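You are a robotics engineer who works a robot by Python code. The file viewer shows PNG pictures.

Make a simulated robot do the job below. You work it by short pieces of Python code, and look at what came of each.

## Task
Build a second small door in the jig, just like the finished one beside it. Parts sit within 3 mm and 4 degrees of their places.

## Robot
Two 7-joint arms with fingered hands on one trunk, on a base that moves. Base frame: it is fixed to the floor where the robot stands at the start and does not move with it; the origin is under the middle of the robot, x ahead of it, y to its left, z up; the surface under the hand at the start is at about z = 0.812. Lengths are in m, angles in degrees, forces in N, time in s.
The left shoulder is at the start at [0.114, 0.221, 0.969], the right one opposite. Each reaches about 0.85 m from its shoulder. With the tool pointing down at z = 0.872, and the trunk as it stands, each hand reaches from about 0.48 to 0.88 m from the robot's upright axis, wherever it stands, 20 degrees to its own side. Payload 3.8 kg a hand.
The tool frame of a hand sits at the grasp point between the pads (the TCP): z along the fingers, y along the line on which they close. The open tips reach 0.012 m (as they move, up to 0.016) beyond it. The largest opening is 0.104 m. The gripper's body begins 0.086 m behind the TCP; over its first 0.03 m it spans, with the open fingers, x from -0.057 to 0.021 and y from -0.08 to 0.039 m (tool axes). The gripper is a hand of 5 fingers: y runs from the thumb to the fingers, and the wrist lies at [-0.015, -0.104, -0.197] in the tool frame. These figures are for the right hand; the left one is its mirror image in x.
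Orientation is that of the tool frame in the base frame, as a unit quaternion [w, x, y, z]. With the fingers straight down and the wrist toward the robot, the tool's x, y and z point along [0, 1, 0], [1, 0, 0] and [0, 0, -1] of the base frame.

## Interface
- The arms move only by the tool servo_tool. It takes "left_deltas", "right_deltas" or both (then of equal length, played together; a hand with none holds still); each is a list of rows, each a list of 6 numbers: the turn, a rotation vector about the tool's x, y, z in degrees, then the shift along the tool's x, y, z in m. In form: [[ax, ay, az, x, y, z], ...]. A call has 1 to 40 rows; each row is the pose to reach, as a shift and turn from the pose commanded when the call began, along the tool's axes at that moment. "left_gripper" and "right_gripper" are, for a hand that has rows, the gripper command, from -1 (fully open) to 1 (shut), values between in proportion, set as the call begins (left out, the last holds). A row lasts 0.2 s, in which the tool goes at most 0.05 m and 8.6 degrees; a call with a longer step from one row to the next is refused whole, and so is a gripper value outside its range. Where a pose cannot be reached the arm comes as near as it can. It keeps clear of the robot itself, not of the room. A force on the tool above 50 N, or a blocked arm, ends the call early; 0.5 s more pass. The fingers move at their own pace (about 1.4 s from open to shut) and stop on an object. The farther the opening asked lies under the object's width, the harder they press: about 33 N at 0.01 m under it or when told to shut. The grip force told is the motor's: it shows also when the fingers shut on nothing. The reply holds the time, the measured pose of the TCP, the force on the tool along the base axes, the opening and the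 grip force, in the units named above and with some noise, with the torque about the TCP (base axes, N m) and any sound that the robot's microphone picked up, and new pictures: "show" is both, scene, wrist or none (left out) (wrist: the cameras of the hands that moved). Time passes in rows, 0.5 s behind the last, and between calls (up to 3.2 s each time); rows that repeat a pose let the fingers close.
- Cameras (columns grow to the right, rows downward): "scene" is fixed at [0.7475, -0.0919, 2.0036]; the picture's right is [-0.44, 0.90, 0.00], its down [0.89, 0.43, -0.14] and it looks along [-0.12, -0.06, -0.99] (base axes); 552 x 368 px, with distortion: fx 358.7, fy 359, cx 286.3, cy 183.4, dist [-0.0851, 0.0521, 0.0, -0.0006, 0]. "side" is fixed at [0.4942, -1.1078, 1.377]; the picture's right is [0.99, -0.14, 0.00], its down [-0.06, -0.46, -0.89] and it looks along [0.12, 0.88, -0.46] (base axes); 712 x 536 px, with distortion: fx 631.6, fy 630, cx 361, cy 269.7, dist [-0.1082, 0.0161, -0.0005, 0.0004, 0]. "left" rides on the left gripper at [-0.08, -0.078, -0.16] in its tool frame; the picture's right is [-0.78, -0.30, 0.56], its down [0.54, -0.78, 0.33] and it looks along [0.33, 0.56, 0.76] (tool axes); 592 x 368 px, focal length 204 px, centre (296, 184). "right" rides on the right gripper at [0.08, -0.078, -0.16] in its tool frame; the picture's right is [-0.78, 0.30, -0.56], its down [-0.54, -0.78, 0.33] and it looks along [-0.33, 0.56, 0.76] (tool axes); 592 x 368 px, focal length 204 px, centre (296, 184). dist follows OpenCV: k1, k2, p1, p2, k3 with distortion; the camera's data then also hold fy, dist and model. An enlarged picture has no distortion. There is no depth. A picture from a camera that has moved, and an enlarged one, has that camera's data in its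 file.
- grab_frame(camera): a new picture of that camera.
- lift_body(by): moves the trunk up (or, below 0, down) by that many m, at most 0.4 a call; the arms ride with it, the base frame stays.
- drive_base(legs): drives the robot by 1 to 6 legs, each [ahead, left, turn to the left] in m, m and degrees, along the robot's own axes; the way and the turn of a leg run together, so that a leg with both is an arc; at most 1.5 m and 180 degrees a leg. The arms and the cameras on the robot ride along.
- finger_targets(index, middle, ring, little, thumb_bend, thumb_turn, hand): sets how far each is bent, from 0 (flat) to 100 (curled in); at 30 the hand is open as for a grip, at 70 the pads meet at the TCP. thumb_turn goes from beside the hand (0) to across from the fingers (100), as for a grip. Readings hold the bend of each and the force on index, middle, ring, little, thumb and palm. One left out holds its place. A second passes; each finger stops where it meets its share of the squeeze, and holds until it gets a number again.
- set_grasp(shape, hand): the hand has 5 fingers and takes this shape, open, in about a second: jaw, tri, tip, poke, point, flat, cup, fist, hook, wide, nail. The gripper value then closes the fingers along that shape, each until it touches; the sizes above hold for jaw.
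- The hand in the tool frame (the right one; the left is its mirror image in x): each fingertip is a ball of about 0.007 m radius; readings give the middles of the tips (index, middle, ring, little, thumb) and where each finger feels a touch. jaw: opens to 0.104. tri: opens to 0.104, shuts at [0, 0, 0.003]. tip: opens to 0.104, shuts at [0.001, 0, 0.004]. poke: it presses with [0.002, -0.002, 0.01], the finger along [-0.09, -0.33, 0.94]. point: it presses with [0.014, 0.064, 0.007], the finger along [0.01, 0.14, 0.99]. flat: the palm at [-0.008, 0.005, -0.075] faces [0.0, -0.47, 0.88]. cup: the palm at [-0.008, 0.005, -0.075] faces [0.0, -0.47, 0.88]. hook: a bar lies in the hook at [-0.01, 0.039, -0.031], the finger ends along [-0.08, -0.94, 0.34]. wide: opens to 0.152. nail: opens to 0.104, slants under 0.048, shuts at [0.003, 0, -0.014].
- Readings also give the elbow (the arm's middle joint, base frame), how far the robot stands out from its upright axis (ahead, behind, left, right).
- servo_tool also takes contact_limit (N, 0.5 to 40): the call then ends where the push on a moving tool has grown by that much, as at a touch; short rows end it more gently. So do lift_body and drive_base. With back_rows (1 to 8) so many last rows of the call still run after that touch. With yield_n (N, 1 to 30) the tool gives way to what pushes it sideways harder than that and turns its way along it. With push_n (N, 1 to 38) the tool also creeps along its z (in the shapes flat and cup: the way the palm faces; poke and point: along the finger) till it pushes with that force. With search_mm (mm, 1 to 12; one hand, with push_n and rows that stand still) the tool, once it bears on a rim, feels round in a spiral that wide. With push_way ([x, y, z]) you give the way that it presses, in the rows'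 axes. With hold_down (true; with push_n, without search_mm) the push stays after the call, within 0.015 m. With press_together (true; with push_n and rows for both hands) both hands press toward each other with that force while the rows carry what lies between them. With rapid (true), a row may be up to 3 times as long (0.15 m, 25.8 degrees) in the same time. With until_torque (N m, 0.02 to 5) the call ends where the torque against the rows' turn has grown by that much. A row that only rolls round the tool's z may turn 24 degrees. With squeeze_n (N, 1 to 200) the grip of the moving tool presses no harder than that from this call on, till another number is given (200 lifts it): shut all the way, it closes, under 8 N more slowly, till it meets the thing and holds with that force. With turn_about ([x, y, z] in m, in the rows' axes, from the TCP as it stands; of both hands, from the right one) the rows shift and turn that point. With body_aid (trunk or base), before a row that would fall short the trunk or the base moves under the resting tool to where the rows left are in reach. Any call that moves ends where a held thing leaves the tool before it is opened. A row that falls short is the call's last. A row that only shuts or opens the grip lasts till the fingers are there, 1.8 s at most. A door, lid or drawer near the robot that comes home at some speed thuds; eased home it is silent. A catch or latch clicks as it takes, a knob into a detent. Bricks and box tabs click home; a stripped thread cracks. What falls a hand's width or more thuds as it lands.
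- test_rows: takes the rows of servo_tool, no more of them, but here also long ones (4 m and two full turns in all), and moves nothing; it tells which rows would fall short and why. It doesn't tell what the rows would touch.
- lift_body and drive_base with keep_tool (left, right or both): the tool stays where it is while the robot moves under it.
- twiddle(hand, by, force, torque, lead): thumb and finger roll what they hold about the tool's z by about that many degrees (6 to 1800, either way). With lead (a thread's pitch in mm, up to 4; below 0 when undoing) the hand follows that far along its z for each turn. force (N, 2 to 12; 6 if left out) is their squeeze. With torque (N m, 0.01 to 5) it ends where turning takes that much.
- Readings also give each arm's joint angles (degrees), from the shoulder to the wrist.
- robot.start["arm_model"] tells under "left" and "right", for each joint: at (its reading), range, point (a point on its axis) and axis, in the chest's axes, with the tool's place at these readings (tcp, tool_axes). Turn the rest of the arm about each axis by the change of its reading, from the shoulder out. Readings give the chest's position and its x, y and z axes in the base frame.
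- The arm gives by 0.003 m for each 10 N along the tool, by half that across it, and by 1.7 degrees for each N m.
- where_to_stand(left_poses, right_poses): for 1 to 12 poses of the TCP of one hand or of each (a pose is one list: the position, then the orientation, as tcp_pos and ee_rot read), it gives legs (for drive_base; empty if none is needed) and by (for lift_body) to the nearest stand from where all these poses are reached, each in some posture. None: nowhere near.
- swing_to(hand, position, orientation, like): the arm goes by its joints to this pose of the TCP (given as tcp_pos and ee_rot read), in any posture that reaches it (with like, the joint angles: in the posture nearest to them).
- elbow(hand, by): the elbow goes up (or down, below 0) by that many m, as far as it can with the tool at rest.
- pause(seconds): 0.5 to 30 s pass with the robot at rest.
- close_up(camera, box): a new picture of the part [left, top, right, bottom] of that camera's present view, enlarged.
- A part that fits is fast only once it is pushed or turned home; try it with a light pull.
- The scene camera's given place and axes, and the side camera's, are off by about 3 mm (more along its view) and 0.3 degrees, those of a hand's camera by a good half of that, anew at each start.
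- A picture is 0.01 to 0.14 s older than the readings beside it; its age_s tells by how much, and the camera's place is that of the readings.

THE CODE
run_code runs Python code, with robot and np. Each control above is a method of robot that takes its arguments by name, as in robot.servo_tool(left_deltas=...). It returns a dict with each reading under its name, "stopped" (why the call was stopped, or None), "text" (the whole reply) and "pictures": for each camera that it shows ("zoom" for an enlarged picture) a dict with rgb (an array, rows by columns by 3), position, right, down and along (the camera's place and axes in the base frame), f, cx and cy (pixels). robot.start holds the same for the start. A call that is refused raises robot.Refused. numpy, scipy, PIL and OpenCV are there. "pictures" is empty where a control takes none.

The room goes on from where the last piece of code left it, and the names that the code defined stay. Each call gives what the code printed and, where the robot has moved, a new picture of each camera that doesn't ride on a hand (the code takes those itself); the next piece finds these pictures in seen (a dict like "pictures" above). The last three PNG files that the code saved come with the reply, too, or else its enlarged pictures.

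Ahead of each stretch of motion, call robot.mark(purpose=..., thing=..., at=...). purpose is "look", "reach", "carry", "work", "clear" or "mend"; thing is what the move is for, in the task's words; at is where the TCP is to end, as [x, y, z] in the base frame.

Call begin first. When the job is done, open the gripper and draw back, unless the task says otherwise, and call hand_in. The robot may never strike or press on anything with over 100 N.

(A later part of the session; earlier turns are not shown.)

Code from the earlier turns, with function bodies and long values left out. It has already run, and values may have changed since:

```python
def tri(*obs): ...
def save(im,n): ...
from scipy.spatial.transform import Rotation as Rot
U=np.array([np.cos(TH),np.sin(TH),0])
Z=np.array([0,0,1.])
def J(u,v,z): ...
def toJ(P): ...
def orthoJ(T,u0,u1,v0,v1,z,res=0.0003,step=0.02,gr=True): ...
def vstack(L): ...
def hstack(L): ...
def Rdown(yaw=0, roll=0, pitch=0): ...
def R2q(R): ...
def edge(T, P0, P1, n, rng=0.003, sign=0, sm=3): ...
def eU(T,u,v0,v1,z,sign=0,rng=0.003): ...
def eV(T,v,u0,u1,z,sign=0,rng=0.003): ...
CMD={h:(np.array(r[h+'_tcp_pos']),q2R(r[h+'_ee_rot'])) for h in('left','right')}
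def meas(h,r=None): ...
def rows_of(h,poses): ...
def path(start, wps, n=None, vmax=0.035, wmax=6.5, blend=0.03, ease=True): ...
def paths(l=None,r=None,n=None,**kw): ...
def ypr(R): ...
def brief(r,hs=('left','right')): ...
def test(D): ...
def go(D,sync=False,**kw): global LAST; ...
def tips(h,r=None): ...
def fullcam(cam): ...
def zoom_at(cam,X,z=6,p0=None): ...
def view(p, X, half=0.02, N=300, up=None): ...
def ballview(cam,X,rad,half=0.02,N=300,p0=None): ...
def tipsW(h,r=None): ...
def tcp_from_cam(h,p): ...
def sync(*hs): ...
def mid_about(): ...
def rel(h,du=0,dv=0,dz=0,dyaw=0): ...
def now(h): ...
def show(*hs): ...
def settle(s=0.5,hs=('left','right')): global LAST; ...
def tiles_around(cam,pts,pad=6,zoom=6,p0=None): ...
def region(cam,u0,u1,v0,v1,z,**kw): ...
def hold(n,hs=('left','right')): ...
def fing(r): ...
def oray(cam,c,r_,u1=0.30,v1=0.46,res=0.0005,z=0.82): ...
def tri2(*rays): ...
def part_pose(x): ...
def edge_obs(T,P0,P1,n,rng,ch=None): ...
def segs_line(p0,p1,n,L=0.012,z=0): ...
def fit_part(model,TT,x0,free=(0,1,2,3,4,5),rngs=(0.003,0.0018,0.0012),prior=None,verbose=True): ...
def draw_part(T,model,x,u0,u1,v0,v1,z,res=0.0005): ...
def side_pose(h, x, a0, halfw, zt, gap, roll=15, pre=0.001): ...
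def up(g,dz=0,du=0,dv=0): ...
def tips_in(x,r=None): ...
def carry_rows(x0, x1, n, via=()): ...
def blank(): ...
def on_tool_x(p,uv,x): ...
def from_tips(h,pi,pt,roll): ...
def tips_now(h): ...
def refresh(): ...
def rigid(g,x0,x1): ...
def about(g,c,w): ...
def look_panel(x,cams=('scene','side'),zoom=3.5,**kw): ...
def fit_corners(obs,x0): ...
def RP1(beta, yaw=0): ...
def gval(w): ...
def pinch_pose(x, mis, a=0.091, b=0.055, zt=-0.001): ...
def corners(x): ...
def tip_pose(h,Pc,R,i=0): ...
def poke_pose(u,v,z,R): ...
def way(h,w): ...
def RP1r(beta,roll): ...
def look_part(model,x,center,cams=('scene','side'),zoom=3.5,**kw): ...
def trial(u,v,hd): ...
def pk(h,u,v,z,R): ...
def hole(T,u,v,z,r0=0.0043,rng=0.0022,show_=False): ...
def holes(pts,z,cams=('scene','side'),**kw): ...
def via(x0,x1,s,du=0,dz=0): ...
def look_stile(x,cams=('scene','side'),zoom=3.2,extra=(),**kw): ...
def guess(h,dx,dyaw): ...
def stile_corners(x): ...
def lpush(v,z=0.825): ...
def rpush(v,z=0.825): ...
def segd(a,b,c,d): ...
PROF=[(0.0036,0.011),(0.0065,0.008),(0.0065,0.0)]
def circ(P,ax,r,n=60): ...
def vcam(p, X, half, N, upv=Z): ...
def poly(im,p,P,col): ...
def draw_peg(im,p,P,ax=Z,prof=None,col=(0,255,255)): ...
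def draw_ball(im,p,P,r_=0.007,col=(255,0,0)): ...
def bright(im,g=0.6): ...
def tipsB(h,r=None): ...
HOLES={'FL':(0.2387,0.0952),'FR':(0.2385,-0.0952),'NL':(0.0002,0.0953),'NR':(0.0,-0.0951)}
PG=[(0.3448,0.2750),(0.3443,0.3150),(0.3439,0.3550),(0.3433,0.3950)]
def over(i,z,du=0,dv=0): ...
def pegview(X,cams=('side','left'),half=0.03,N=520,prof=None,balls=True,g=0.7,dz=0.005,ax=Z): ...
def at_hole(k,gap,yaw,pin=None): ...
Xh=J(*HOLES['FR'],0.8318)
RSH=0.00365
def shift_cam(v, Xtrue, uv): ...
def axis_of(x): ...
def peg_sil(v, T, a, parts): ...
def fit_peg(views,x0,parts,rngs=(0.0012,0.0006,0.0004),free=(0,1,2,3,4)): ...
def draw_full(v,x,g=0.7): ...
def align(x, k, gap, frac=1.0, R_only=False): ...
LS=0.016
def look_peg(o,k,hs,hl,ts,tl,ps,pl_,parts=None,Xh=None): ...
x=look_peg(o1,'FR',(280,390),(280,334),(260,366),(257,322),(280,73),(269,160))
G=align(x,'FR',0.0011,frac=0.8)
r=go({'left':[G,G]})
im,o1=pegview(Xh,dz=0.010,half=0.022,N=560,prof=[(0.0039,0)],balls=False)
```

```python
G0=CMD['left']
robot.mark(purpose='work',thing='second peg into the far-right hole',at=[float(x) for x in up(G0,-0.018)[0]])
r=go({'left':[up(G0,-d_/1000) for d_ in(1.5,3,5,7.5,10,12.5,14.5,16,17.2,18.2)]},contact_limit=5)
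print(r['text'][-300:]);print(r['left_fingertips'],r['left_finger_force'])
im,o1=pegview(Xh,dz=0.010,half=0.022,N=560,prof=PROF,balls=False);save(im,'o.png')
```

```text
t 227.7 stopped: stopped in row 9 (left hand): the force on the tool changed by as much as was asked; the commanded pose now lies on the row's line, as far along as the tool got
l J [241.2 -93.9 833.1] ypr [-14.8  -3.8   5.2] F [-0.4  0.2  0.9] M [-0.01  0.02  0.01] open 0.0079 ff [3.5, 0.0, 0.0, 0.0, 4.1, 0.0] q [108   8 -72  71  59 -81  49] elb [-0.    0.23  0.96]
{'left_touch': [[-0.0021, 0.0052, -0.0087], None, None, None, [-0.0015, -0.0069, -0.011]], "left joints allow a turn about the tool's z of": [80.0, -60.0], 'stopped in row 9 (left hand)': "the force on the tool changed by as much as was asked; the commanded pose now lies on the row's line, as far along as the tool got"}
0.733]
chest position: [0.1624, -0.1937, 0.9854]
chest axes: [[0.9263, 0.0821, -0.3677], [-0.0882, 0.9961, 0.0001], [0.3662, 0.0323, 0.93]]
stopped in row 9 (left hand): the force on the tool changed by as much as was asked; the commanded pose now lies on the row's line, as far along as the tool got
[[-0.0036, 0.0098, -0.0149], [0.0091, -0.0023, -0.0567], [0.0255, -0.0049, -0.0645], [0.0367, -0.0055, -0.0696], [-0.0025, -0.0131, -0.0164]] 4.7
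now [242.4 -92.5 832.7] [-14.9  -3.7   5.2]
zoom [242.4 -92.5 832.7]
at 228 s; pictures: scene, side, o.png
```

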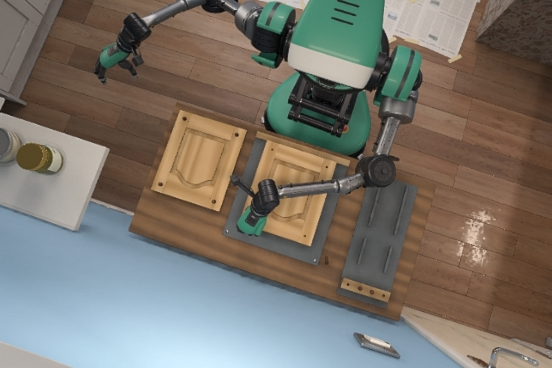

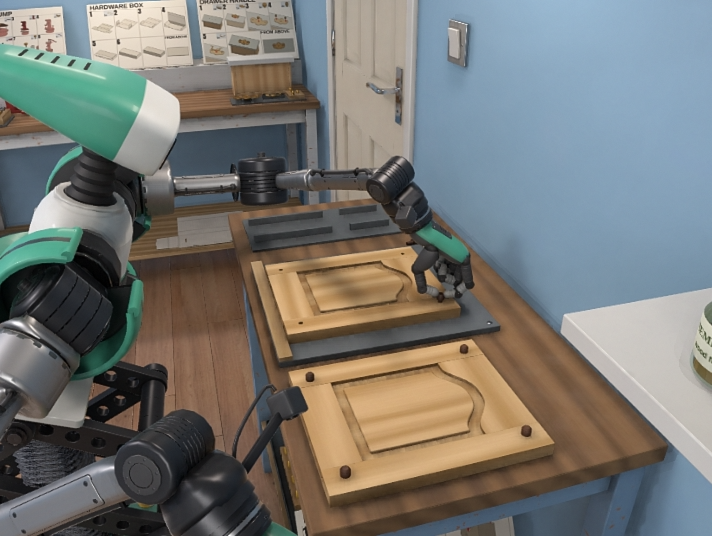

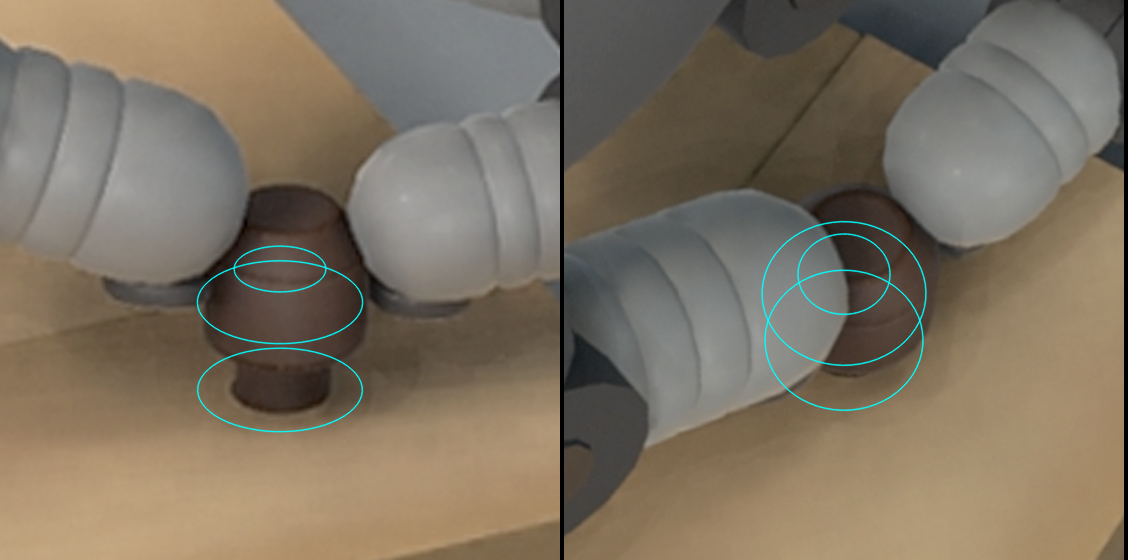

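```python
G=up(CMD['left'],0,-0.0006,0.0003)
r=go({'left':[G]*5},push_n=9,push_way=way('left',-Z),sync=True)
print(r['text'][-200:]);print(r['left_fingertips'],r['left_finger_force'])
im,o1=pegview(Xh,dz=0.008,half=0.022,N=560,prof=PROF,balls=False);save(im,'o.png')
```

```text
t 228.9 stopped: None
l J [242.1 -92.9 830.8] ypr [-14.9  -3.9   4.7] F [ 1.3 -0.2  7.9] M [-0.01  0.01  0.02] open 0.009 ff [7.0, 0.1, 0.0, 0.1, 8.2, 0.0] q [107   8 -72  71  58 -80  49] elb [-0.    0.23  0.96]
{'left_mean force': [0.34, 0.34, 7.34], 'left_touch': [[-0.0022, 0.0044, -0.0094], None, None, None, [-0.0035, -0.0071, -0.0126]], 'right_mean force': [-0.15, -0.08, -0.01], "left joints allow a turn about the tool's z of": [80.0, -60.0]}
ding: [0.0842, -0.2003, 5.1]
stands out: [0.722, 0.374, 0.345, 0.733]
chest position: [0.159, -0.1939, 0.9853]
chest axes: [[0.9267, 0.0821, -0.3666], [-0.0883, 0.9961, 0.0], [0.3652, 0.0323, 0.9304]]
[[-0.0024, 0.0112, -0.0145], [0.0091, -0.0023, -0.0567], [0.0255, -0.0049, -0.0645], [0.0367, -0.0055, -0.0696], [-0.0042, -0.0126, -0.0163]] 5.3
now [241.8 -93.2 829. ] [-15.   -3.9   4.7]
zoom [241.8 -93.2 829. ]
at 229 s; pictures: scene, side, o.png
```

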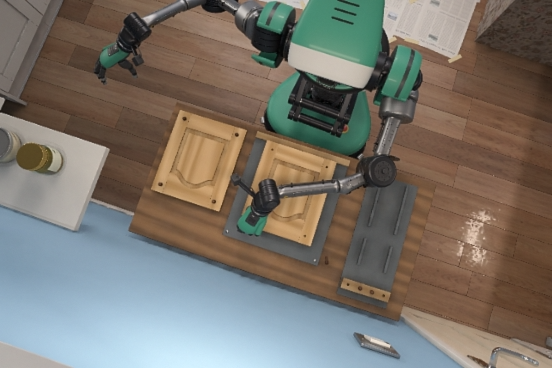

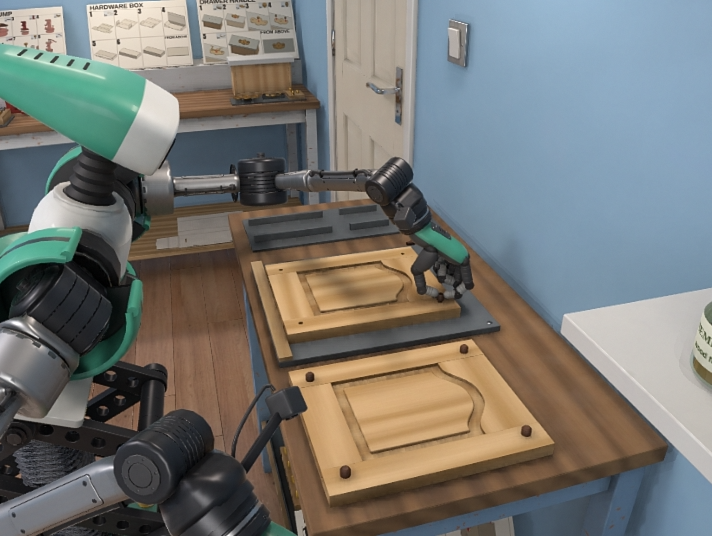

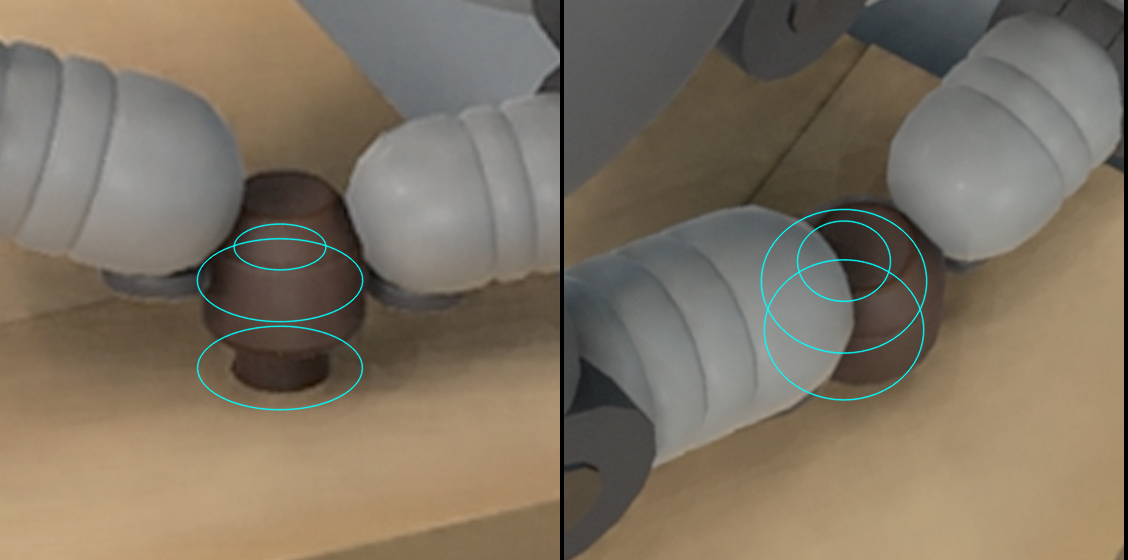

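```python
def peg_tops(idx):
    p=zoom_at('scene',J(0.344,0.335,0.835));out={}
    for i in idx:
        u,v=PG[i]
        # outline of the head (dark on light): centre at mid height
        c=hole([p],u,v,0.8301,r0=0.0068,rng=0.0028);out[i]=c;print(i,c)
    return out,p
o,p=peg_tops([1,2])
for i in(0,3):print('block hole',i,hole([p],PG[i][0]-0.001,PG[i][1],0.8266,r0=0.0045,rng=0.003))
_=holes([HOLES['FL'],HOLES['NL'],HOLES['NR']],0.8318,r0=0.004)
save(orthoJ([p],0.315,0.375,0.25,0.42,0.8376,res=0.00016,step=0.01),'o.png')
```

```text
1 [343.33 314.84  14.37   0.2 ]
2 [343.34 354.89  14.6    0.28]
block hole 0 [343.51 274.62   9.11   0.  ]
block hole 3 [343.01 394.76   9.08   0.  ]
(239, 95) {'scene': array([238.64,  95.07,   7.84,   0.02]), 'side': array([238.88,  95.41,   7.87,   0.02])}
(0, 95) {'scene': array([ 0.14, 95.21,  7.84,  0.01]), 'side': array([ 0.33, 95.66,  7.83,  0.01])}
(0, -95) {'scene': array([ -0.15, -95.35,   7.83,   0.01]), 'side': array([  0.21, -94.65,   7.85,   0.  ])}
at 229 s; pictures: o.png
```

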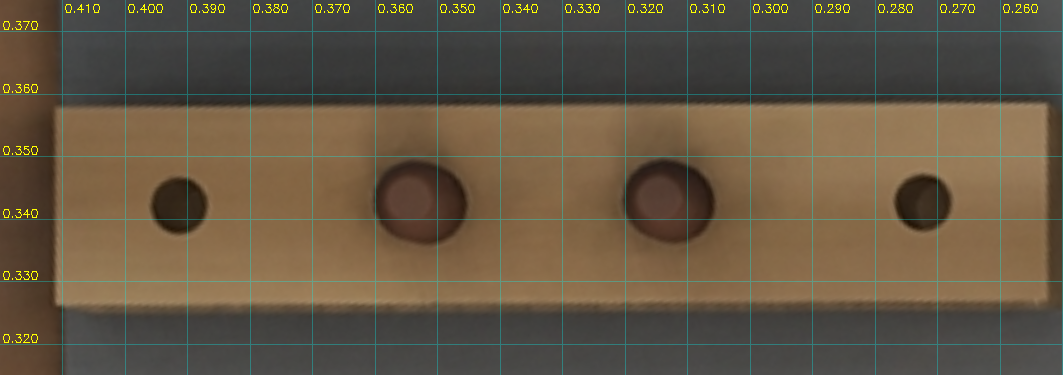

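```python
PG[1]=(0.3433,0.3147);PG[2]=(0.3432,0.3548);PG[0]=(0.3435,0.2746);PG[3]=(0.3430,0.3948)
def to_peg(i,n=20):
    G0=CMD['left'];G=(J(PG[i][0]+0.0016,PG[i][1]+0.0016,0.8295),Rdown(0))
    D1=[up(G0,0.001),up(G0,0.004),up(G0,0.012)]
    D2=path(D1[-1],[up(G0,0.038),up(G,0.036,-0.004,-0.012),up(G,0.018),G],n=n,blend=0.015)
    return {'left':D1+D2},G
D,G=to_peg(1,20);test(D)
robot.mark(purpose='reach',thing='third peg',at=[float(x) for x in up(G,-0.007)[0]])
r=go(D,left_gripper=gval(0.018))
X=J(*PG[1],0.8266)
im,o1=pegview(X,dz=0.008,half=0.028,N=560)
p=zoom_at('side',Xh);v=vcam(p,Xh+0.006*Z,0.022,400);a=bright(v['rgb'],0.7);draw_peg(a,v,Xh)
p=zoom_at('scene',Xh);b=orthoJ([p],0.2085,0.2685,-0.1252,-0.0652,0.8318,res=0.00015,gr=False)
save(vstack([im,hstack([a,b])]),'o.png')
```

```text
every row is in reach
left fingertips at the last pose, as now bent (base frame): [[0.812, 0.2, 0.84], [0.796, 0.209, 0.883], [0.792, 0.225, 0.89], [0.79, 0.237, 0.896], [0.788, 0.196, 0.842]]
t 233.8 stopped: None
l J [343.  316.6 826.5] ypr [-0.1  0.4  0.5] F [-0.2  0.   0.4] M [0.03 0.02 0.  ] open 0.0175 ff [0.0, 0.1, 0.1, 0.0, 0.0, 0.0] q [103  47 -66  68  64 -70  21] elb [-0.07  0.42  0.95]
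{"left joints allow a turn about the tool's z of": [50.0, -80.0]}
now [342.4 317.  824.9] [-0.4  0.4  0.5]
zoom [342.4 317.  824.9]
at 234 s; pictures: scene, side, o.png
```

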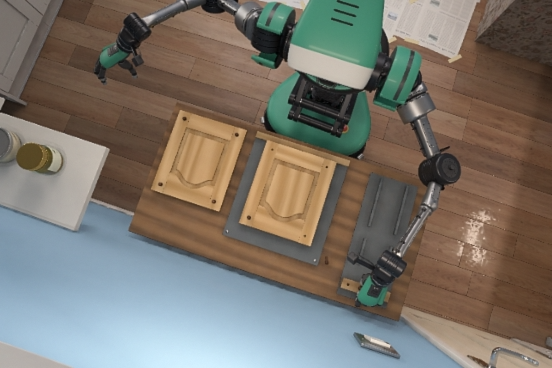

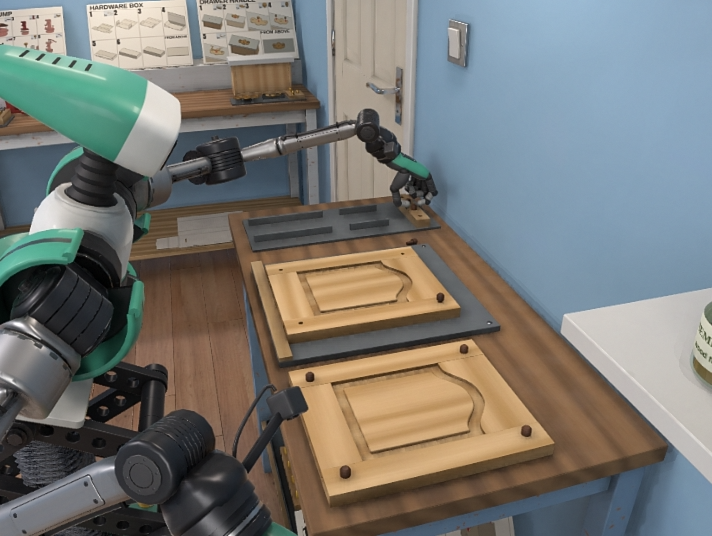

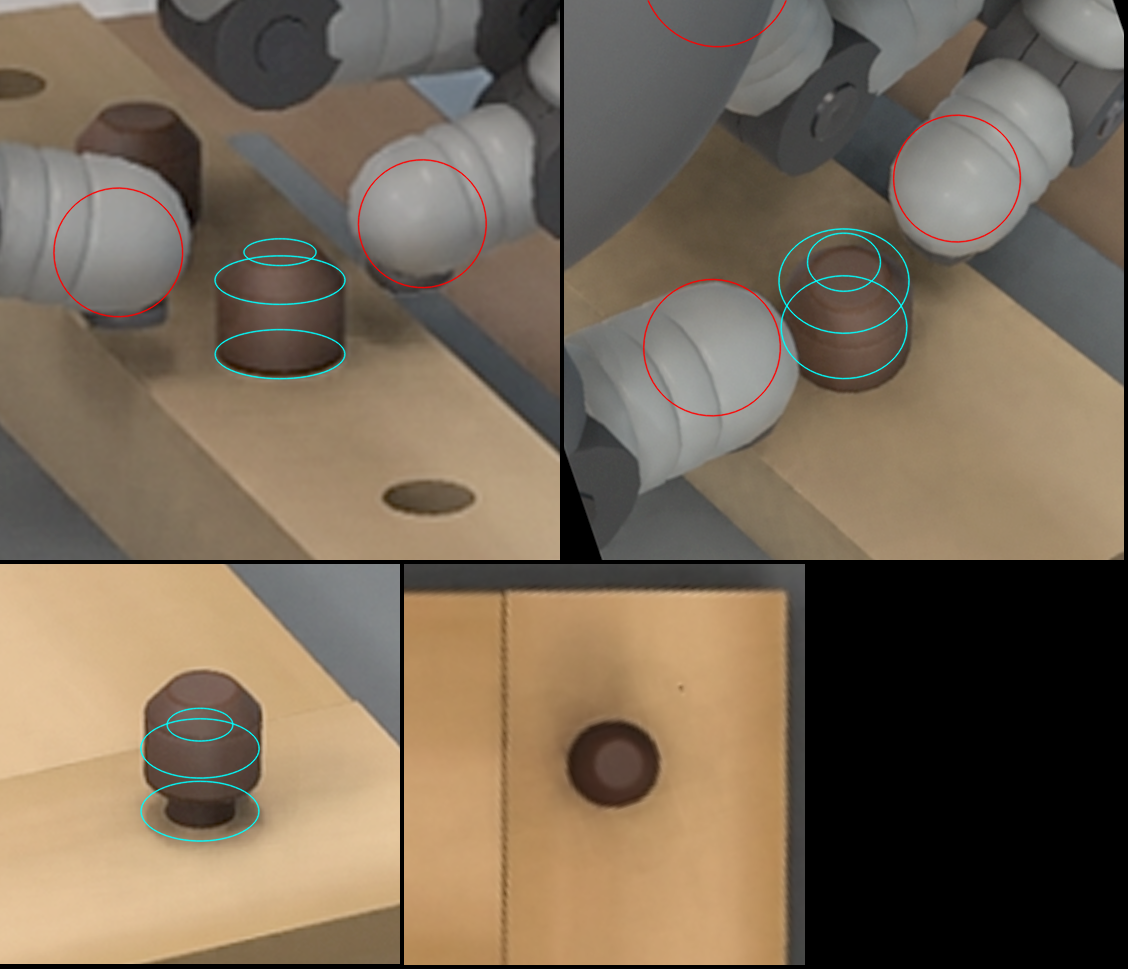

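```python
def pinch_peg(du,dv,dz=0):
    G=up(CMD['left'],dz,du,dv)
    r=go({'left':[G]*4},push_n=3,sync=True)
    r=go({'left':[CMD['left']]*3},push_n=3,left_gripper=1.0,squeeze_n=5,sync=True)
    print(r['left_fingertips'],r['left_finger_force'])
    t=r.get('left_touch')
    ok=t is not None and t[0] is not None and t[4] is not None and 0.011<t[0][1]-t[4][1]<0.0145 and abs(t[0][0]-t[4][0])<0.003 and min(t[0][2],t[4][2])>-0.0125
    print('grip ok',ok);return ok
def carry_peg(k,yaw,n,gap=0.004,pin=None):
    G0=CMD['left'];A=at_hole(k,gap,yaw,pin)
    D1=[up(G0,0.005),up(G0,0.013),up(G0,0.022)]
    d=G0[0]-A[0];d[2]=0;d/=np.linalg.norm(d)
    D2=path(D1[-1],[up(G0,0.048),(A[0]+0.024*Z+0.02*d,A[1]),up(A,0.008),A],n=n,blend=0.015)
    return {'left':D1+D2}
PIN=np.array([-0.0028,-0.0013,0.0128])
CMD0=CMD['left'];CMD['left']=up(CMD0,-0.004)
print('plan');
D=carry_peg('NR',-35,24);CMD['left']=CMD0;test(D)
```

```text
plan
every row is in reach
left fingertips at the last pose, as now bent (base frame): [[0.531, -0.262, 0.859], [0.519, -0.242, 0.892], [0.523, -0.227, 0.901], [0.528, -0.216, 0.907], [0.502, -0.246, 0.86]]
at 234 s; pictures: scene, side
```

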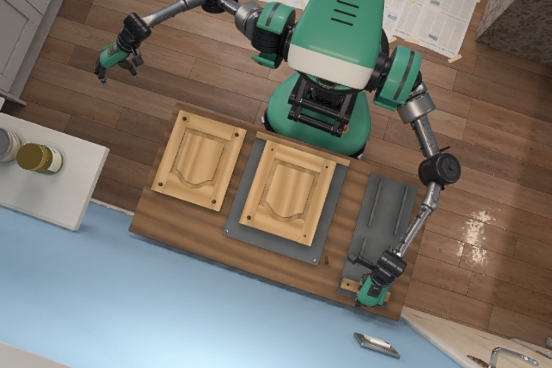

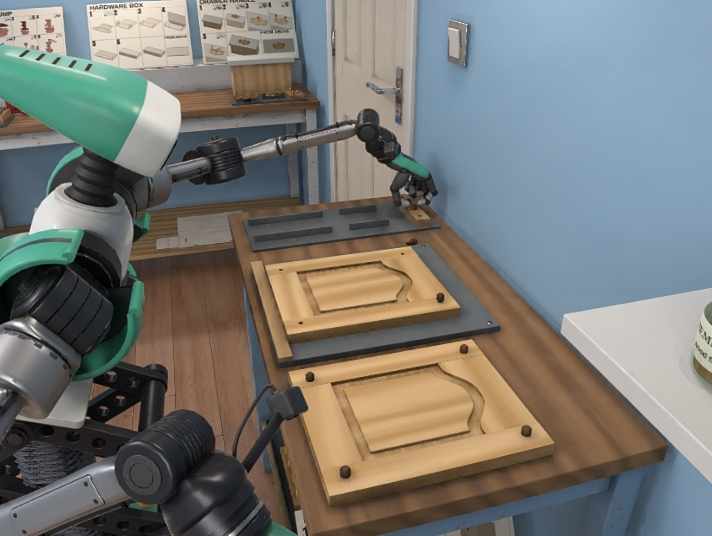

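```python
ok=pinch_peg(0.0021,0.0008)
im,o1=pegview(X,dz=0.006,half=0.022,N=560,balls=False);save(im,'o.png')
```

```text
t 235.0 stopped: None
l J [344.5 317.3 821.6] ypr [-0.1  0.4  0.5] F [ 0.3 -0.6  1.3] M [0.01 0.02 0.  ] open 0.0175 ff [0.0, 0.0, 0.0, 0.1, 0.1, 0.0] q [103  47 -65  68  64 -70  21] elb [-0.07  0.42  0.95]
{'left_mean force': [0.08, 0.08, 0.5], 'right_mean force': [-0.24, -0.05, 0.24], "left joints allow a turn about the tool's z of": [50.0, -80.0]}
t 236.8 stopped: None
l J [345.2 317.1 819.3] ypr [-0.2  0.2  0.3] F [-0.1 -0.3  2.5] M [-0.03  0.01  0.03] open 0.0091 ff [4.4, 0.0, 0.0, 0.1, 4.7, 0.1] q [102  47 -65  68  64 -69  21] elb [-0.07  0.42  0.95]
{'left_mean force': [-0.27, -0.12, 3.42], 'left_touch': [[-0.004, 0.006, -0.0132], None, None, None, [-0.0041, -0.0079, -0.014]], 'right_mean force': [-0.31, -0.18, -0.14], "left joints allow a turn about the tool's z of": [50.0, -80.0]}
[[-0.0029, 0.0109, -0.0136], [0.0099, -0.0024, -0.0566], [0.0242, -0.0056, -0.0626], [0.037, -0.0055, -0.0692], [-0.0036, -0.013, -0.0162]] 5.0
grip ok False
now [345.9 318.2 819.6] [-0.3  0.2  0.4]
zoom [345.9 318.2 819.6]
at 237 s; pictures: scene, side, o.png
```

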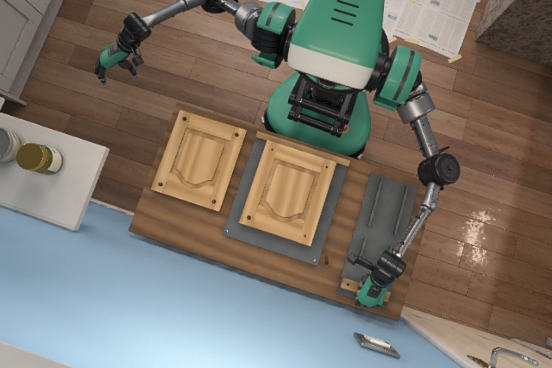

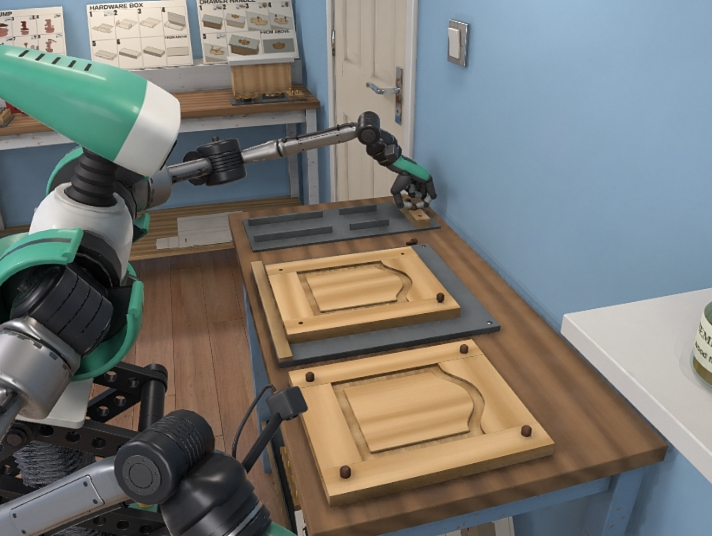

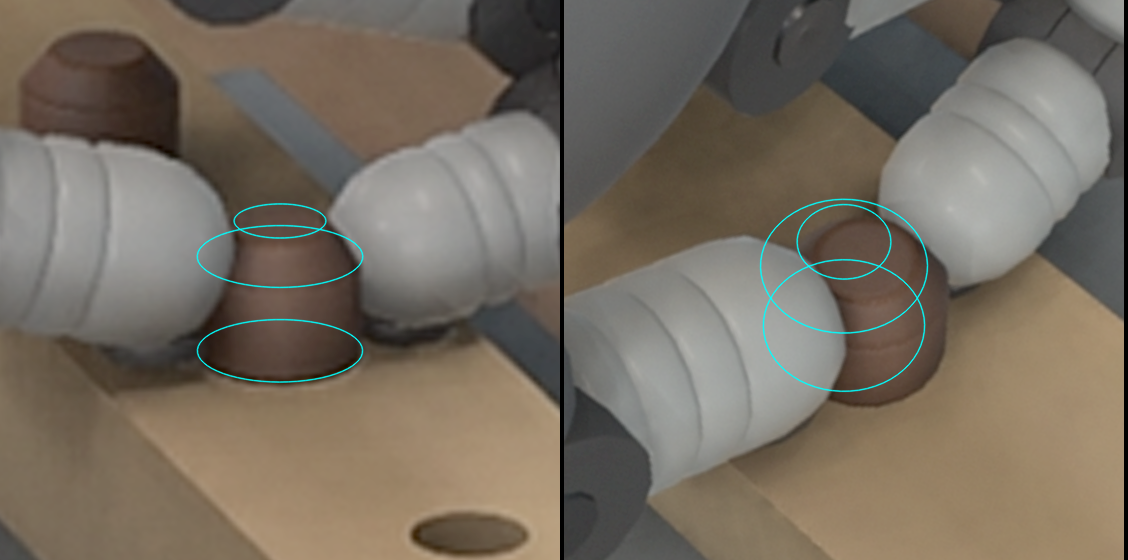

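```python
robot.mark(purpose='carry',thing='third peg to the near-right hole',at=[float(x) for x in at_hole('NR',-0.011,-35)[0]])
r=go(paths(l=[up(CMD['left'],0.012)],n=3))
print(r['left_fingertips'],r['left_finger_force'])
im,o1=pegview(X+0.01*Z,dz=0.002,half=0.022,N=560,balls=False);save(im,'o.png')
```

```text
t 237.8 stopped: None
l J [344.9 317.4 830.3] ypr [-0.2  0.3  0.4] F [-0.3 -0.4  0.8] M [-0.01 -0.01 -0.01] open 0.0078 ff [3.8, 0.1, 0.0, 0.0, 4.2, 0.1] q [103  47 -65  67  64 -71  20] elb [-0.07  0.41  0.95]
{'left_touch': [[-0.0043, 0.0054, -0.0089], None, None, None, [-0.0044, -0.0068, -0.0105]], "left joints allow a turn about the tool's z of": [50.0, -80.0]}
[[-0.0043, 0.0096, -0.0146], [0.0099, -0.0024, -0.0566], [0.0252, -0.0054, -0.0639], [0.037, -0.0055, -0.0692], [-0.0029, -0.0132, -0.0156]] 5.1
now [344.8 316.7 829.3] [-0.2  0.2  0.4]
zoom [344.8 316.7 829.3]
at 238 s; pictures: scene, side, o.png
```

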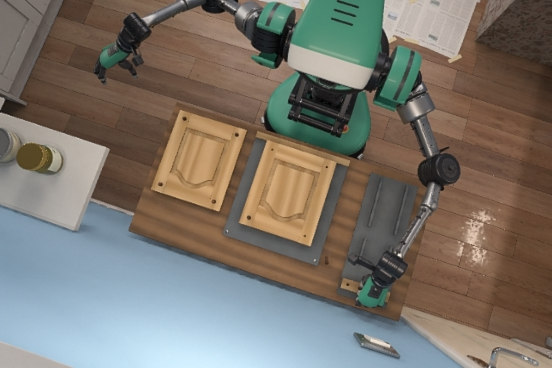

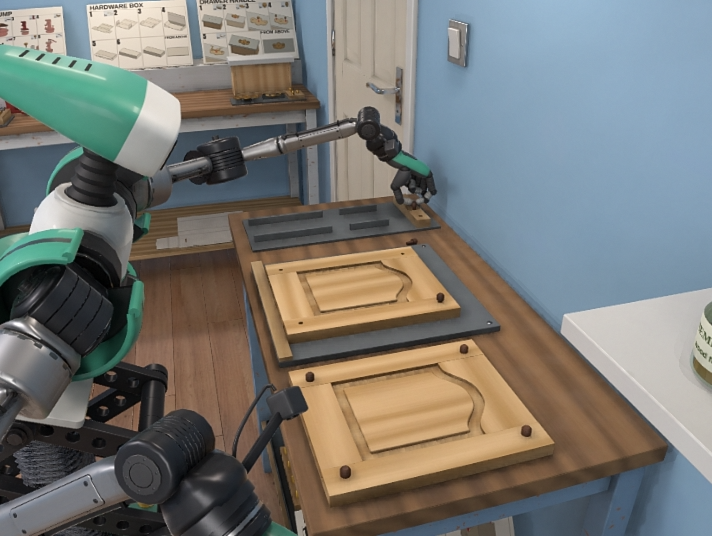

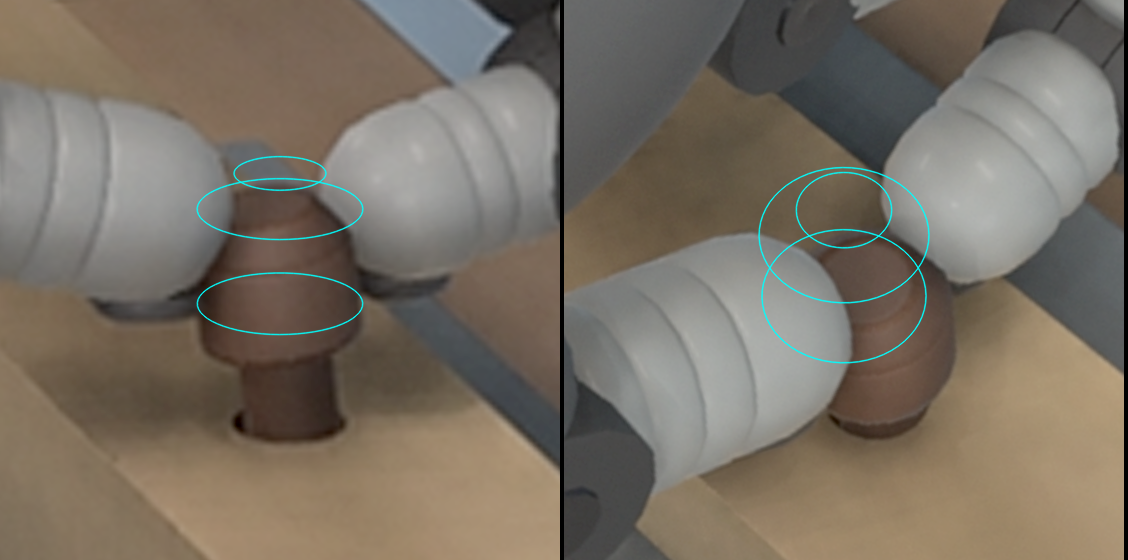

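```python
PIN=Rdown(-14.8,-3.85,5.1).T@(J(0.2384,-0.0951,0.8330)-J(0.2417,-0.0932,0.8442));print(PIN)
def at_hole(k,gap,yaw,pin=None,roll=-2,pitch=4.5):
    R=Rdown(yaw,roll,pitch);return J(*HOLES[k],0.8318+gap)-R@(PIN if pin is None else pin),R
def carry_peg(k,yaw,n,gap=0.004,pin=None):
    G0=CMD['left'];A=at_hole(k,gap,yaw,pin)
    D1=[up(G0,0.007),up(G0,0.015)]
    d=G0[0]-A[0];d[2]=0;d/=np.linalg.norm(d)
    D2=path(D1[-1],[up(G0,0.040),(A[0]+0.024*Z+0.02*d,A[1]),up(A,0.008),A],n=n,blend=0.015)
    return {'left':D1+D2}
D=carry_peg('NR',-35,23,gap=0.0045,pin=PIN+[-0.001,0,0]);test(D)
r=go(D)
print(r['left_fingertips'],r['left_finger_force'])
Xh=J(*HOLES['NR'],0.8318)
im,o1=pegview(Xh,dz=0.010,half=0.022,N=560,prof=[(0.0039,0)],balls=False);save(im,'o.png')
```

```text
[-0.0019 -0.0017  0.0116]
every row is in reach
left fingertips at the last pose, as now bent (base frame): [[0.53, -0.261, 0.858], [0.528, -0.244, 0.902], [0.533, -0.228, 0.908], [0.539, -0.217, 0.913], [0.51, -0.25, 0.861]]
t 243.0 stopped: None
l J [  6.9 -95.2 845.2] ypr [-34.7  -1.8   4.9] F [-0.4  0.4 -0.1] M [-0.02  0.   -0.02] open 0.0078 ff [4.1, 0.1, 0.0, 0.0, 4.4, 0.0] q [106  19 -72 120  65 -92  65] elb [-0.01  0.29  0.95]
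{'left_touch': [[-0.0047, 0.0057, -0.0097], None, None, None, [-0.003, -0.0077, -0.0107]], "left joints allow a turn about the tool's z of": [210.0, -130.0]}
[[-0.0043, 0.0096, -0.0146], [0.0099, -0.0024, -0.0566], [0.0252, -0.0054, -0.0639], [0.037, -0.0055, -0.0692], [-0.0029, -0.0132, -0.0156]] 4.8
now [  7.6 -95.4 843.9] [-34.8  -1.7   4.9]
zoom [  7.6 -95.4 843.9]
at 243 s; pictures: scene, side, o.png
```

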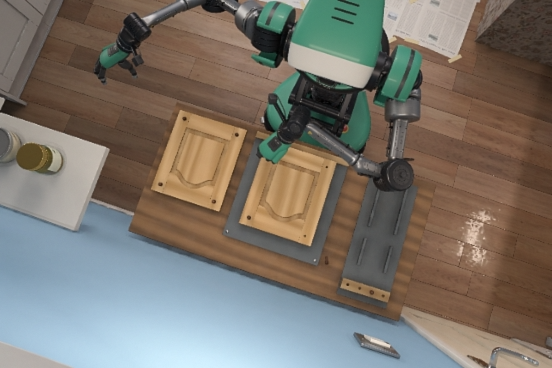

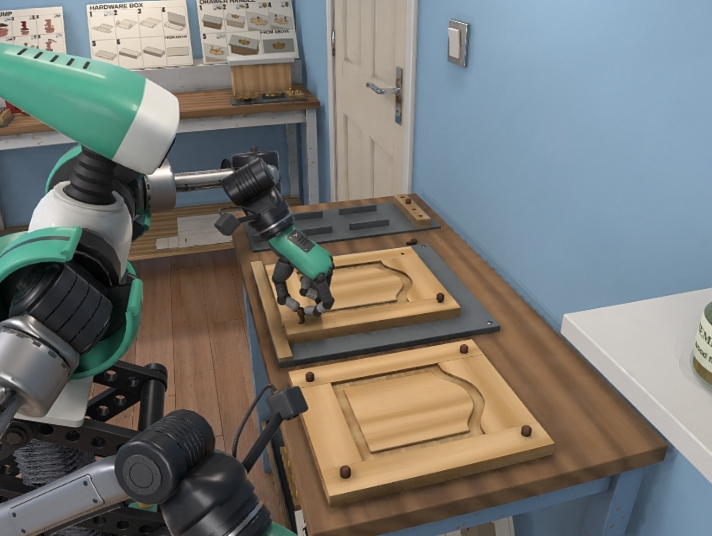

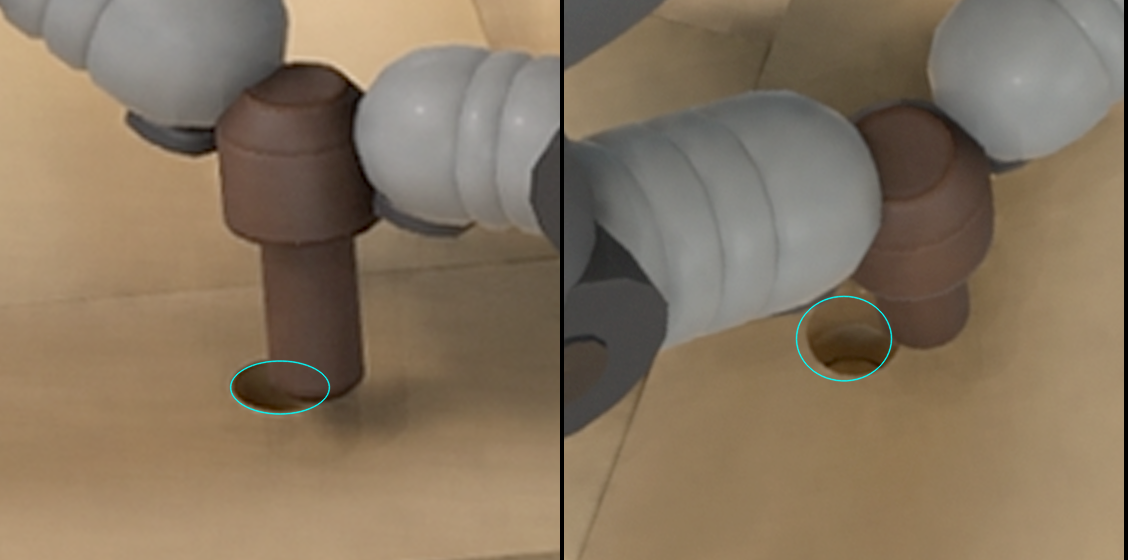

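```python
LS=0.0162
FULL=[(0.0036,0.0106),(0.0065,0.007),(0.0065,0.0),(RSH,-LS+0.0008),(RSH-0.0008,-LS)]
x=look_peg(o1,'NR',(280,386),(291,333),(316,380),(360,312),(303,84),(342,152))
```

```text
hand-picked [   1.8 -100.4  835.4   -2.1    4. ] [ 0.17  0.45 26.02]
fit [   2.02 -100.36  834.6    -2.39    3.93] 0.047 hole [  0.  -95.1 831.8]
at 243 s; pictures: o.png
```

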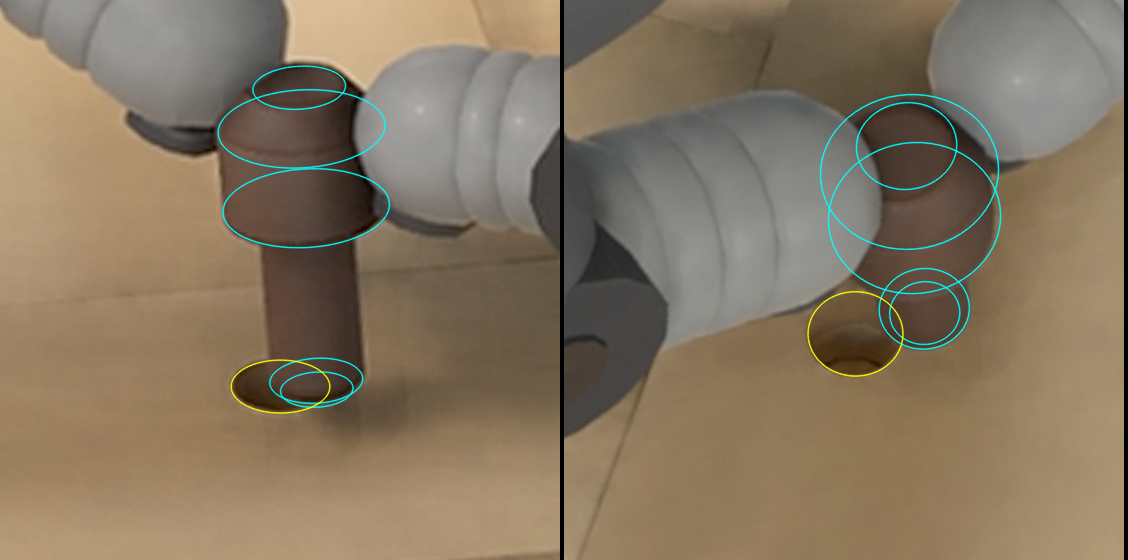

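```python
x=np.array([1.9,-100.35,835.0,-2.4,3.6])
G=align(x,'NR',0.0016,frac=0.9)
r=go(paths(l=[G],n=3))
print(r['left_fingertips'],r['left_finger_force'])
im,o1=pegview(Xh,dz=0.010,half=0.022,N=560,prof=[(0.0039,0)],balls=False);save(im,'o.png')
```

```text
t 243.9 stopped: None
l J [  3.1 -90.6 843.1] ypr [-34.7  -0.7   8.2] F [-0.5  0.3  0.4] M [-0.01 -0.05  0.01] open 0.0078 ff [4.0, 0.0, 0.1, 0.0, 4.4, 0.1] q [107  18 -72 118  67 -94  64] elb [-0.01  0.28  0.96]
{'left_touch': [[-0.0046, 0.0053, -0.0085], None, None, None, [-0.0036, -0.0076, -0.0106]], "left joints allow a turn about the tool's z of": [200.0, -140.0]}
[[-0.0043, 0.0096, -0.0146], [0.0099, -0.0024, -0.0566], [0.0252, -0.0054, -0.0639], [0.037, -0.0055, -0.0692], [-0.0029, -0.0132, -0.0156]] 4.9
now [  4.  -89.2 842.6] [-34.7  -0.6   8.3]
zoom [  4.  -89.2 842.6]
at 244 s; pictures: scene, side, o.png
```

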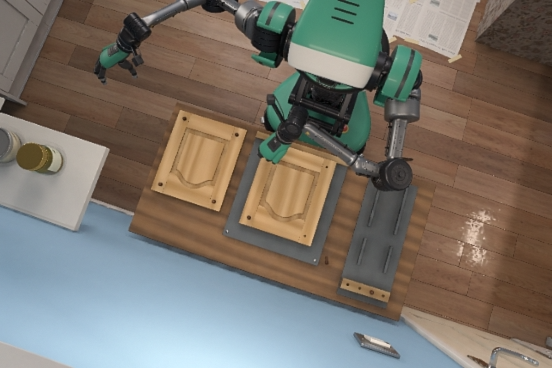

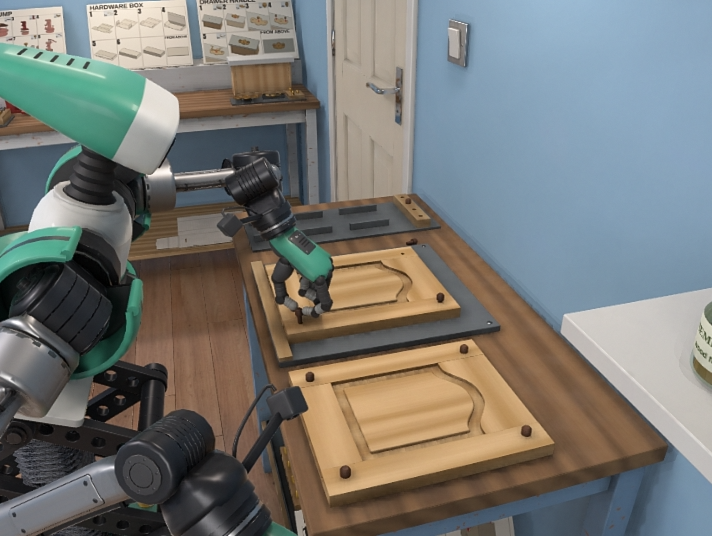

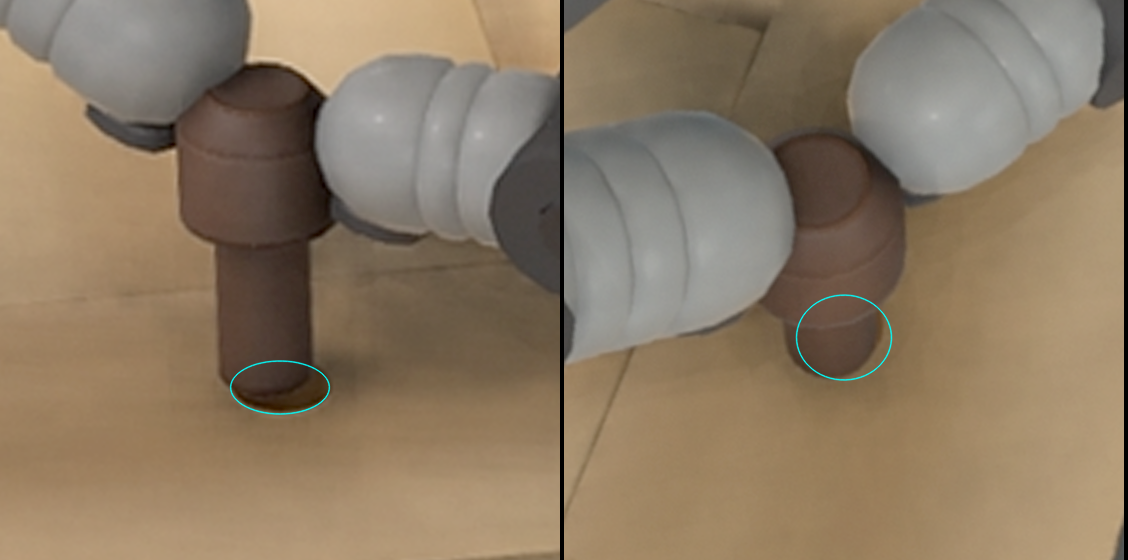

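```python
G0=up(CMD['left'],0,0.0012,-0.0002)
robot.mark(purpose='work',thing='third peg into the near-right hole',at=[float(x) for x in up(G0,-0.014)[0]])
r=go({'left':[G0]+[up(G0,-d_/1000) for d_ in(0.7,2,3.5,6,8.5,11,12.5,13.7,14.7,15.5)]},contact_limit=5)
print(r['left_fingertips'],r['left_finger_force'])
im,o1=pegview(Xh,dz=0.010,half=0.022,N=560,prof=PROF,balls=False);save(im,'o.png')
```

```text
t 246.6 stopped: stopped in row 11 (left hand): the force on the tool changed by as much as was asked; the commanded pose now lies on the row's line, as far along as the tool got
l J [  5.7 -91.  833.4] ypr [-34.7  -0.6   8.2] F [-0.4  0.3  1.5] M [ 0.    0.   -0.02] open 0.0076 ff [3.3, 0.0, 0.1, 0.0, 4.2, 0.1] q [106  18 -73 118  66 -93  64] elb [-0.01  0.28  0.95]
{'left_touch': [[-0.0049, 0.0047, -0.0094], None, None, None, [-0.0035, -0.0089, -0.0113]], "left joints allow a turn about the tool's z of": [200.0, -130.0], 'stopped in row 11 (left hand)': "the force on the tool changed by as much as was asked; the commanded pose now lies on the row's line, as far along as the tool got"}
[[-0.0029, 0.01, -0.0138], [0.0099, -0.0024, -0.0566], [0.0252, -0.0054, -0.0639], [0.037, -0.0055, -0.0692], [-0.0029, -0.0132, -0.0156]] 5.1
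now [  5.  -90.6 831. ] [-34.7  -0.6   8.3]
zoom [  5.  -90.6 831. ]
at 247 s; pictures: scene, side, o.png
```

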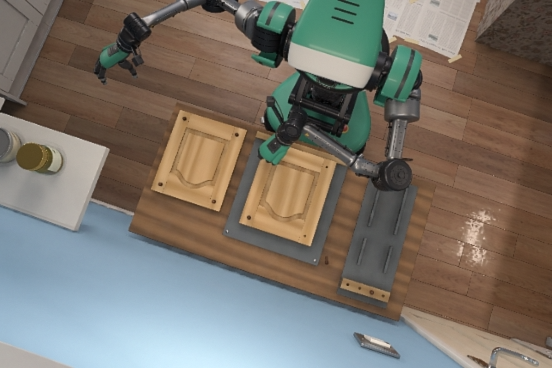

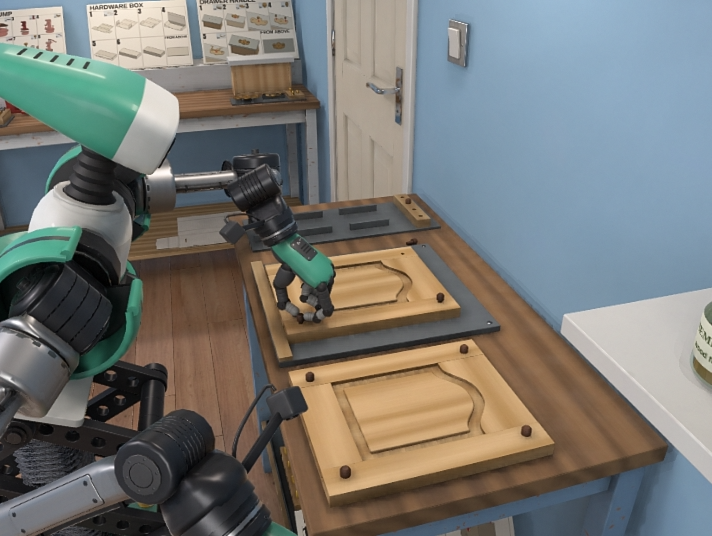

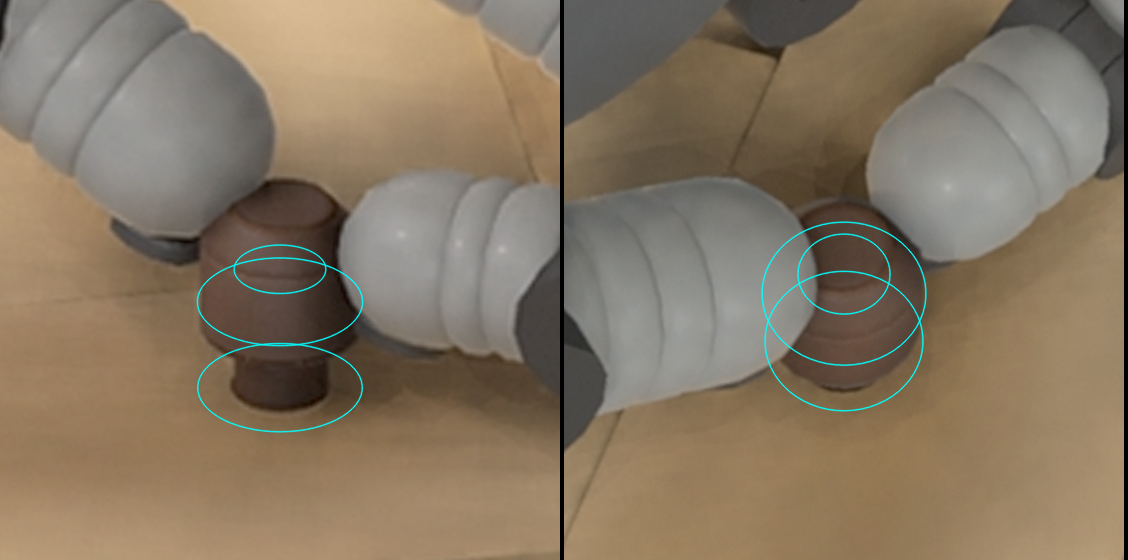

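```python
Xg=J(0.292,0.188,0.8075)
ps=zoom_at('scene',Xg);pd=zoom_at('side',Xg)
vsn=vcam(ps,Xg,0.022,560,U);vsd=vcam(pd,Xg,0.022,560)
a=orthoJ([ps],0.22,0.38,0.13,0.29,0.8075,res=0.00029,step=0.01)
save(vstack([hstack([bright(vsn['rgb'],0.7),bright(vsd['rgb'],0.7)]),a]),'o.png')
for lean in(0,20,28,35):
    R=Rdown(-67.4,-lean,-8);P=J(0.2976,0.19,0.8075)-R@np.array([-0.003,-0.001,-0.007])
    w=robot.where_to_stand(left_poses=[[float(t) for t in[*P,*R2q(R)]]]);print(lean,w['text'])
```

```text
0 legs: [[0.075, -0.075, 0.0], [0.0, 0.0, -15.0]]
by: 0.0
20 legs: [[0.0, 0.15, 0.0], [0.0, 0.0, -30.0]]
by: 0.0
28 legs: [[0.0, 0.3, 0.0], [0.0, 0.0, -60.0]]
by: 0.0
35 legs: [[0.0, 0.3, 0.0], [0.0, 0.0, -60.0]]
by: 0.0
at 247 s; pictures: scene, side, o.png
```

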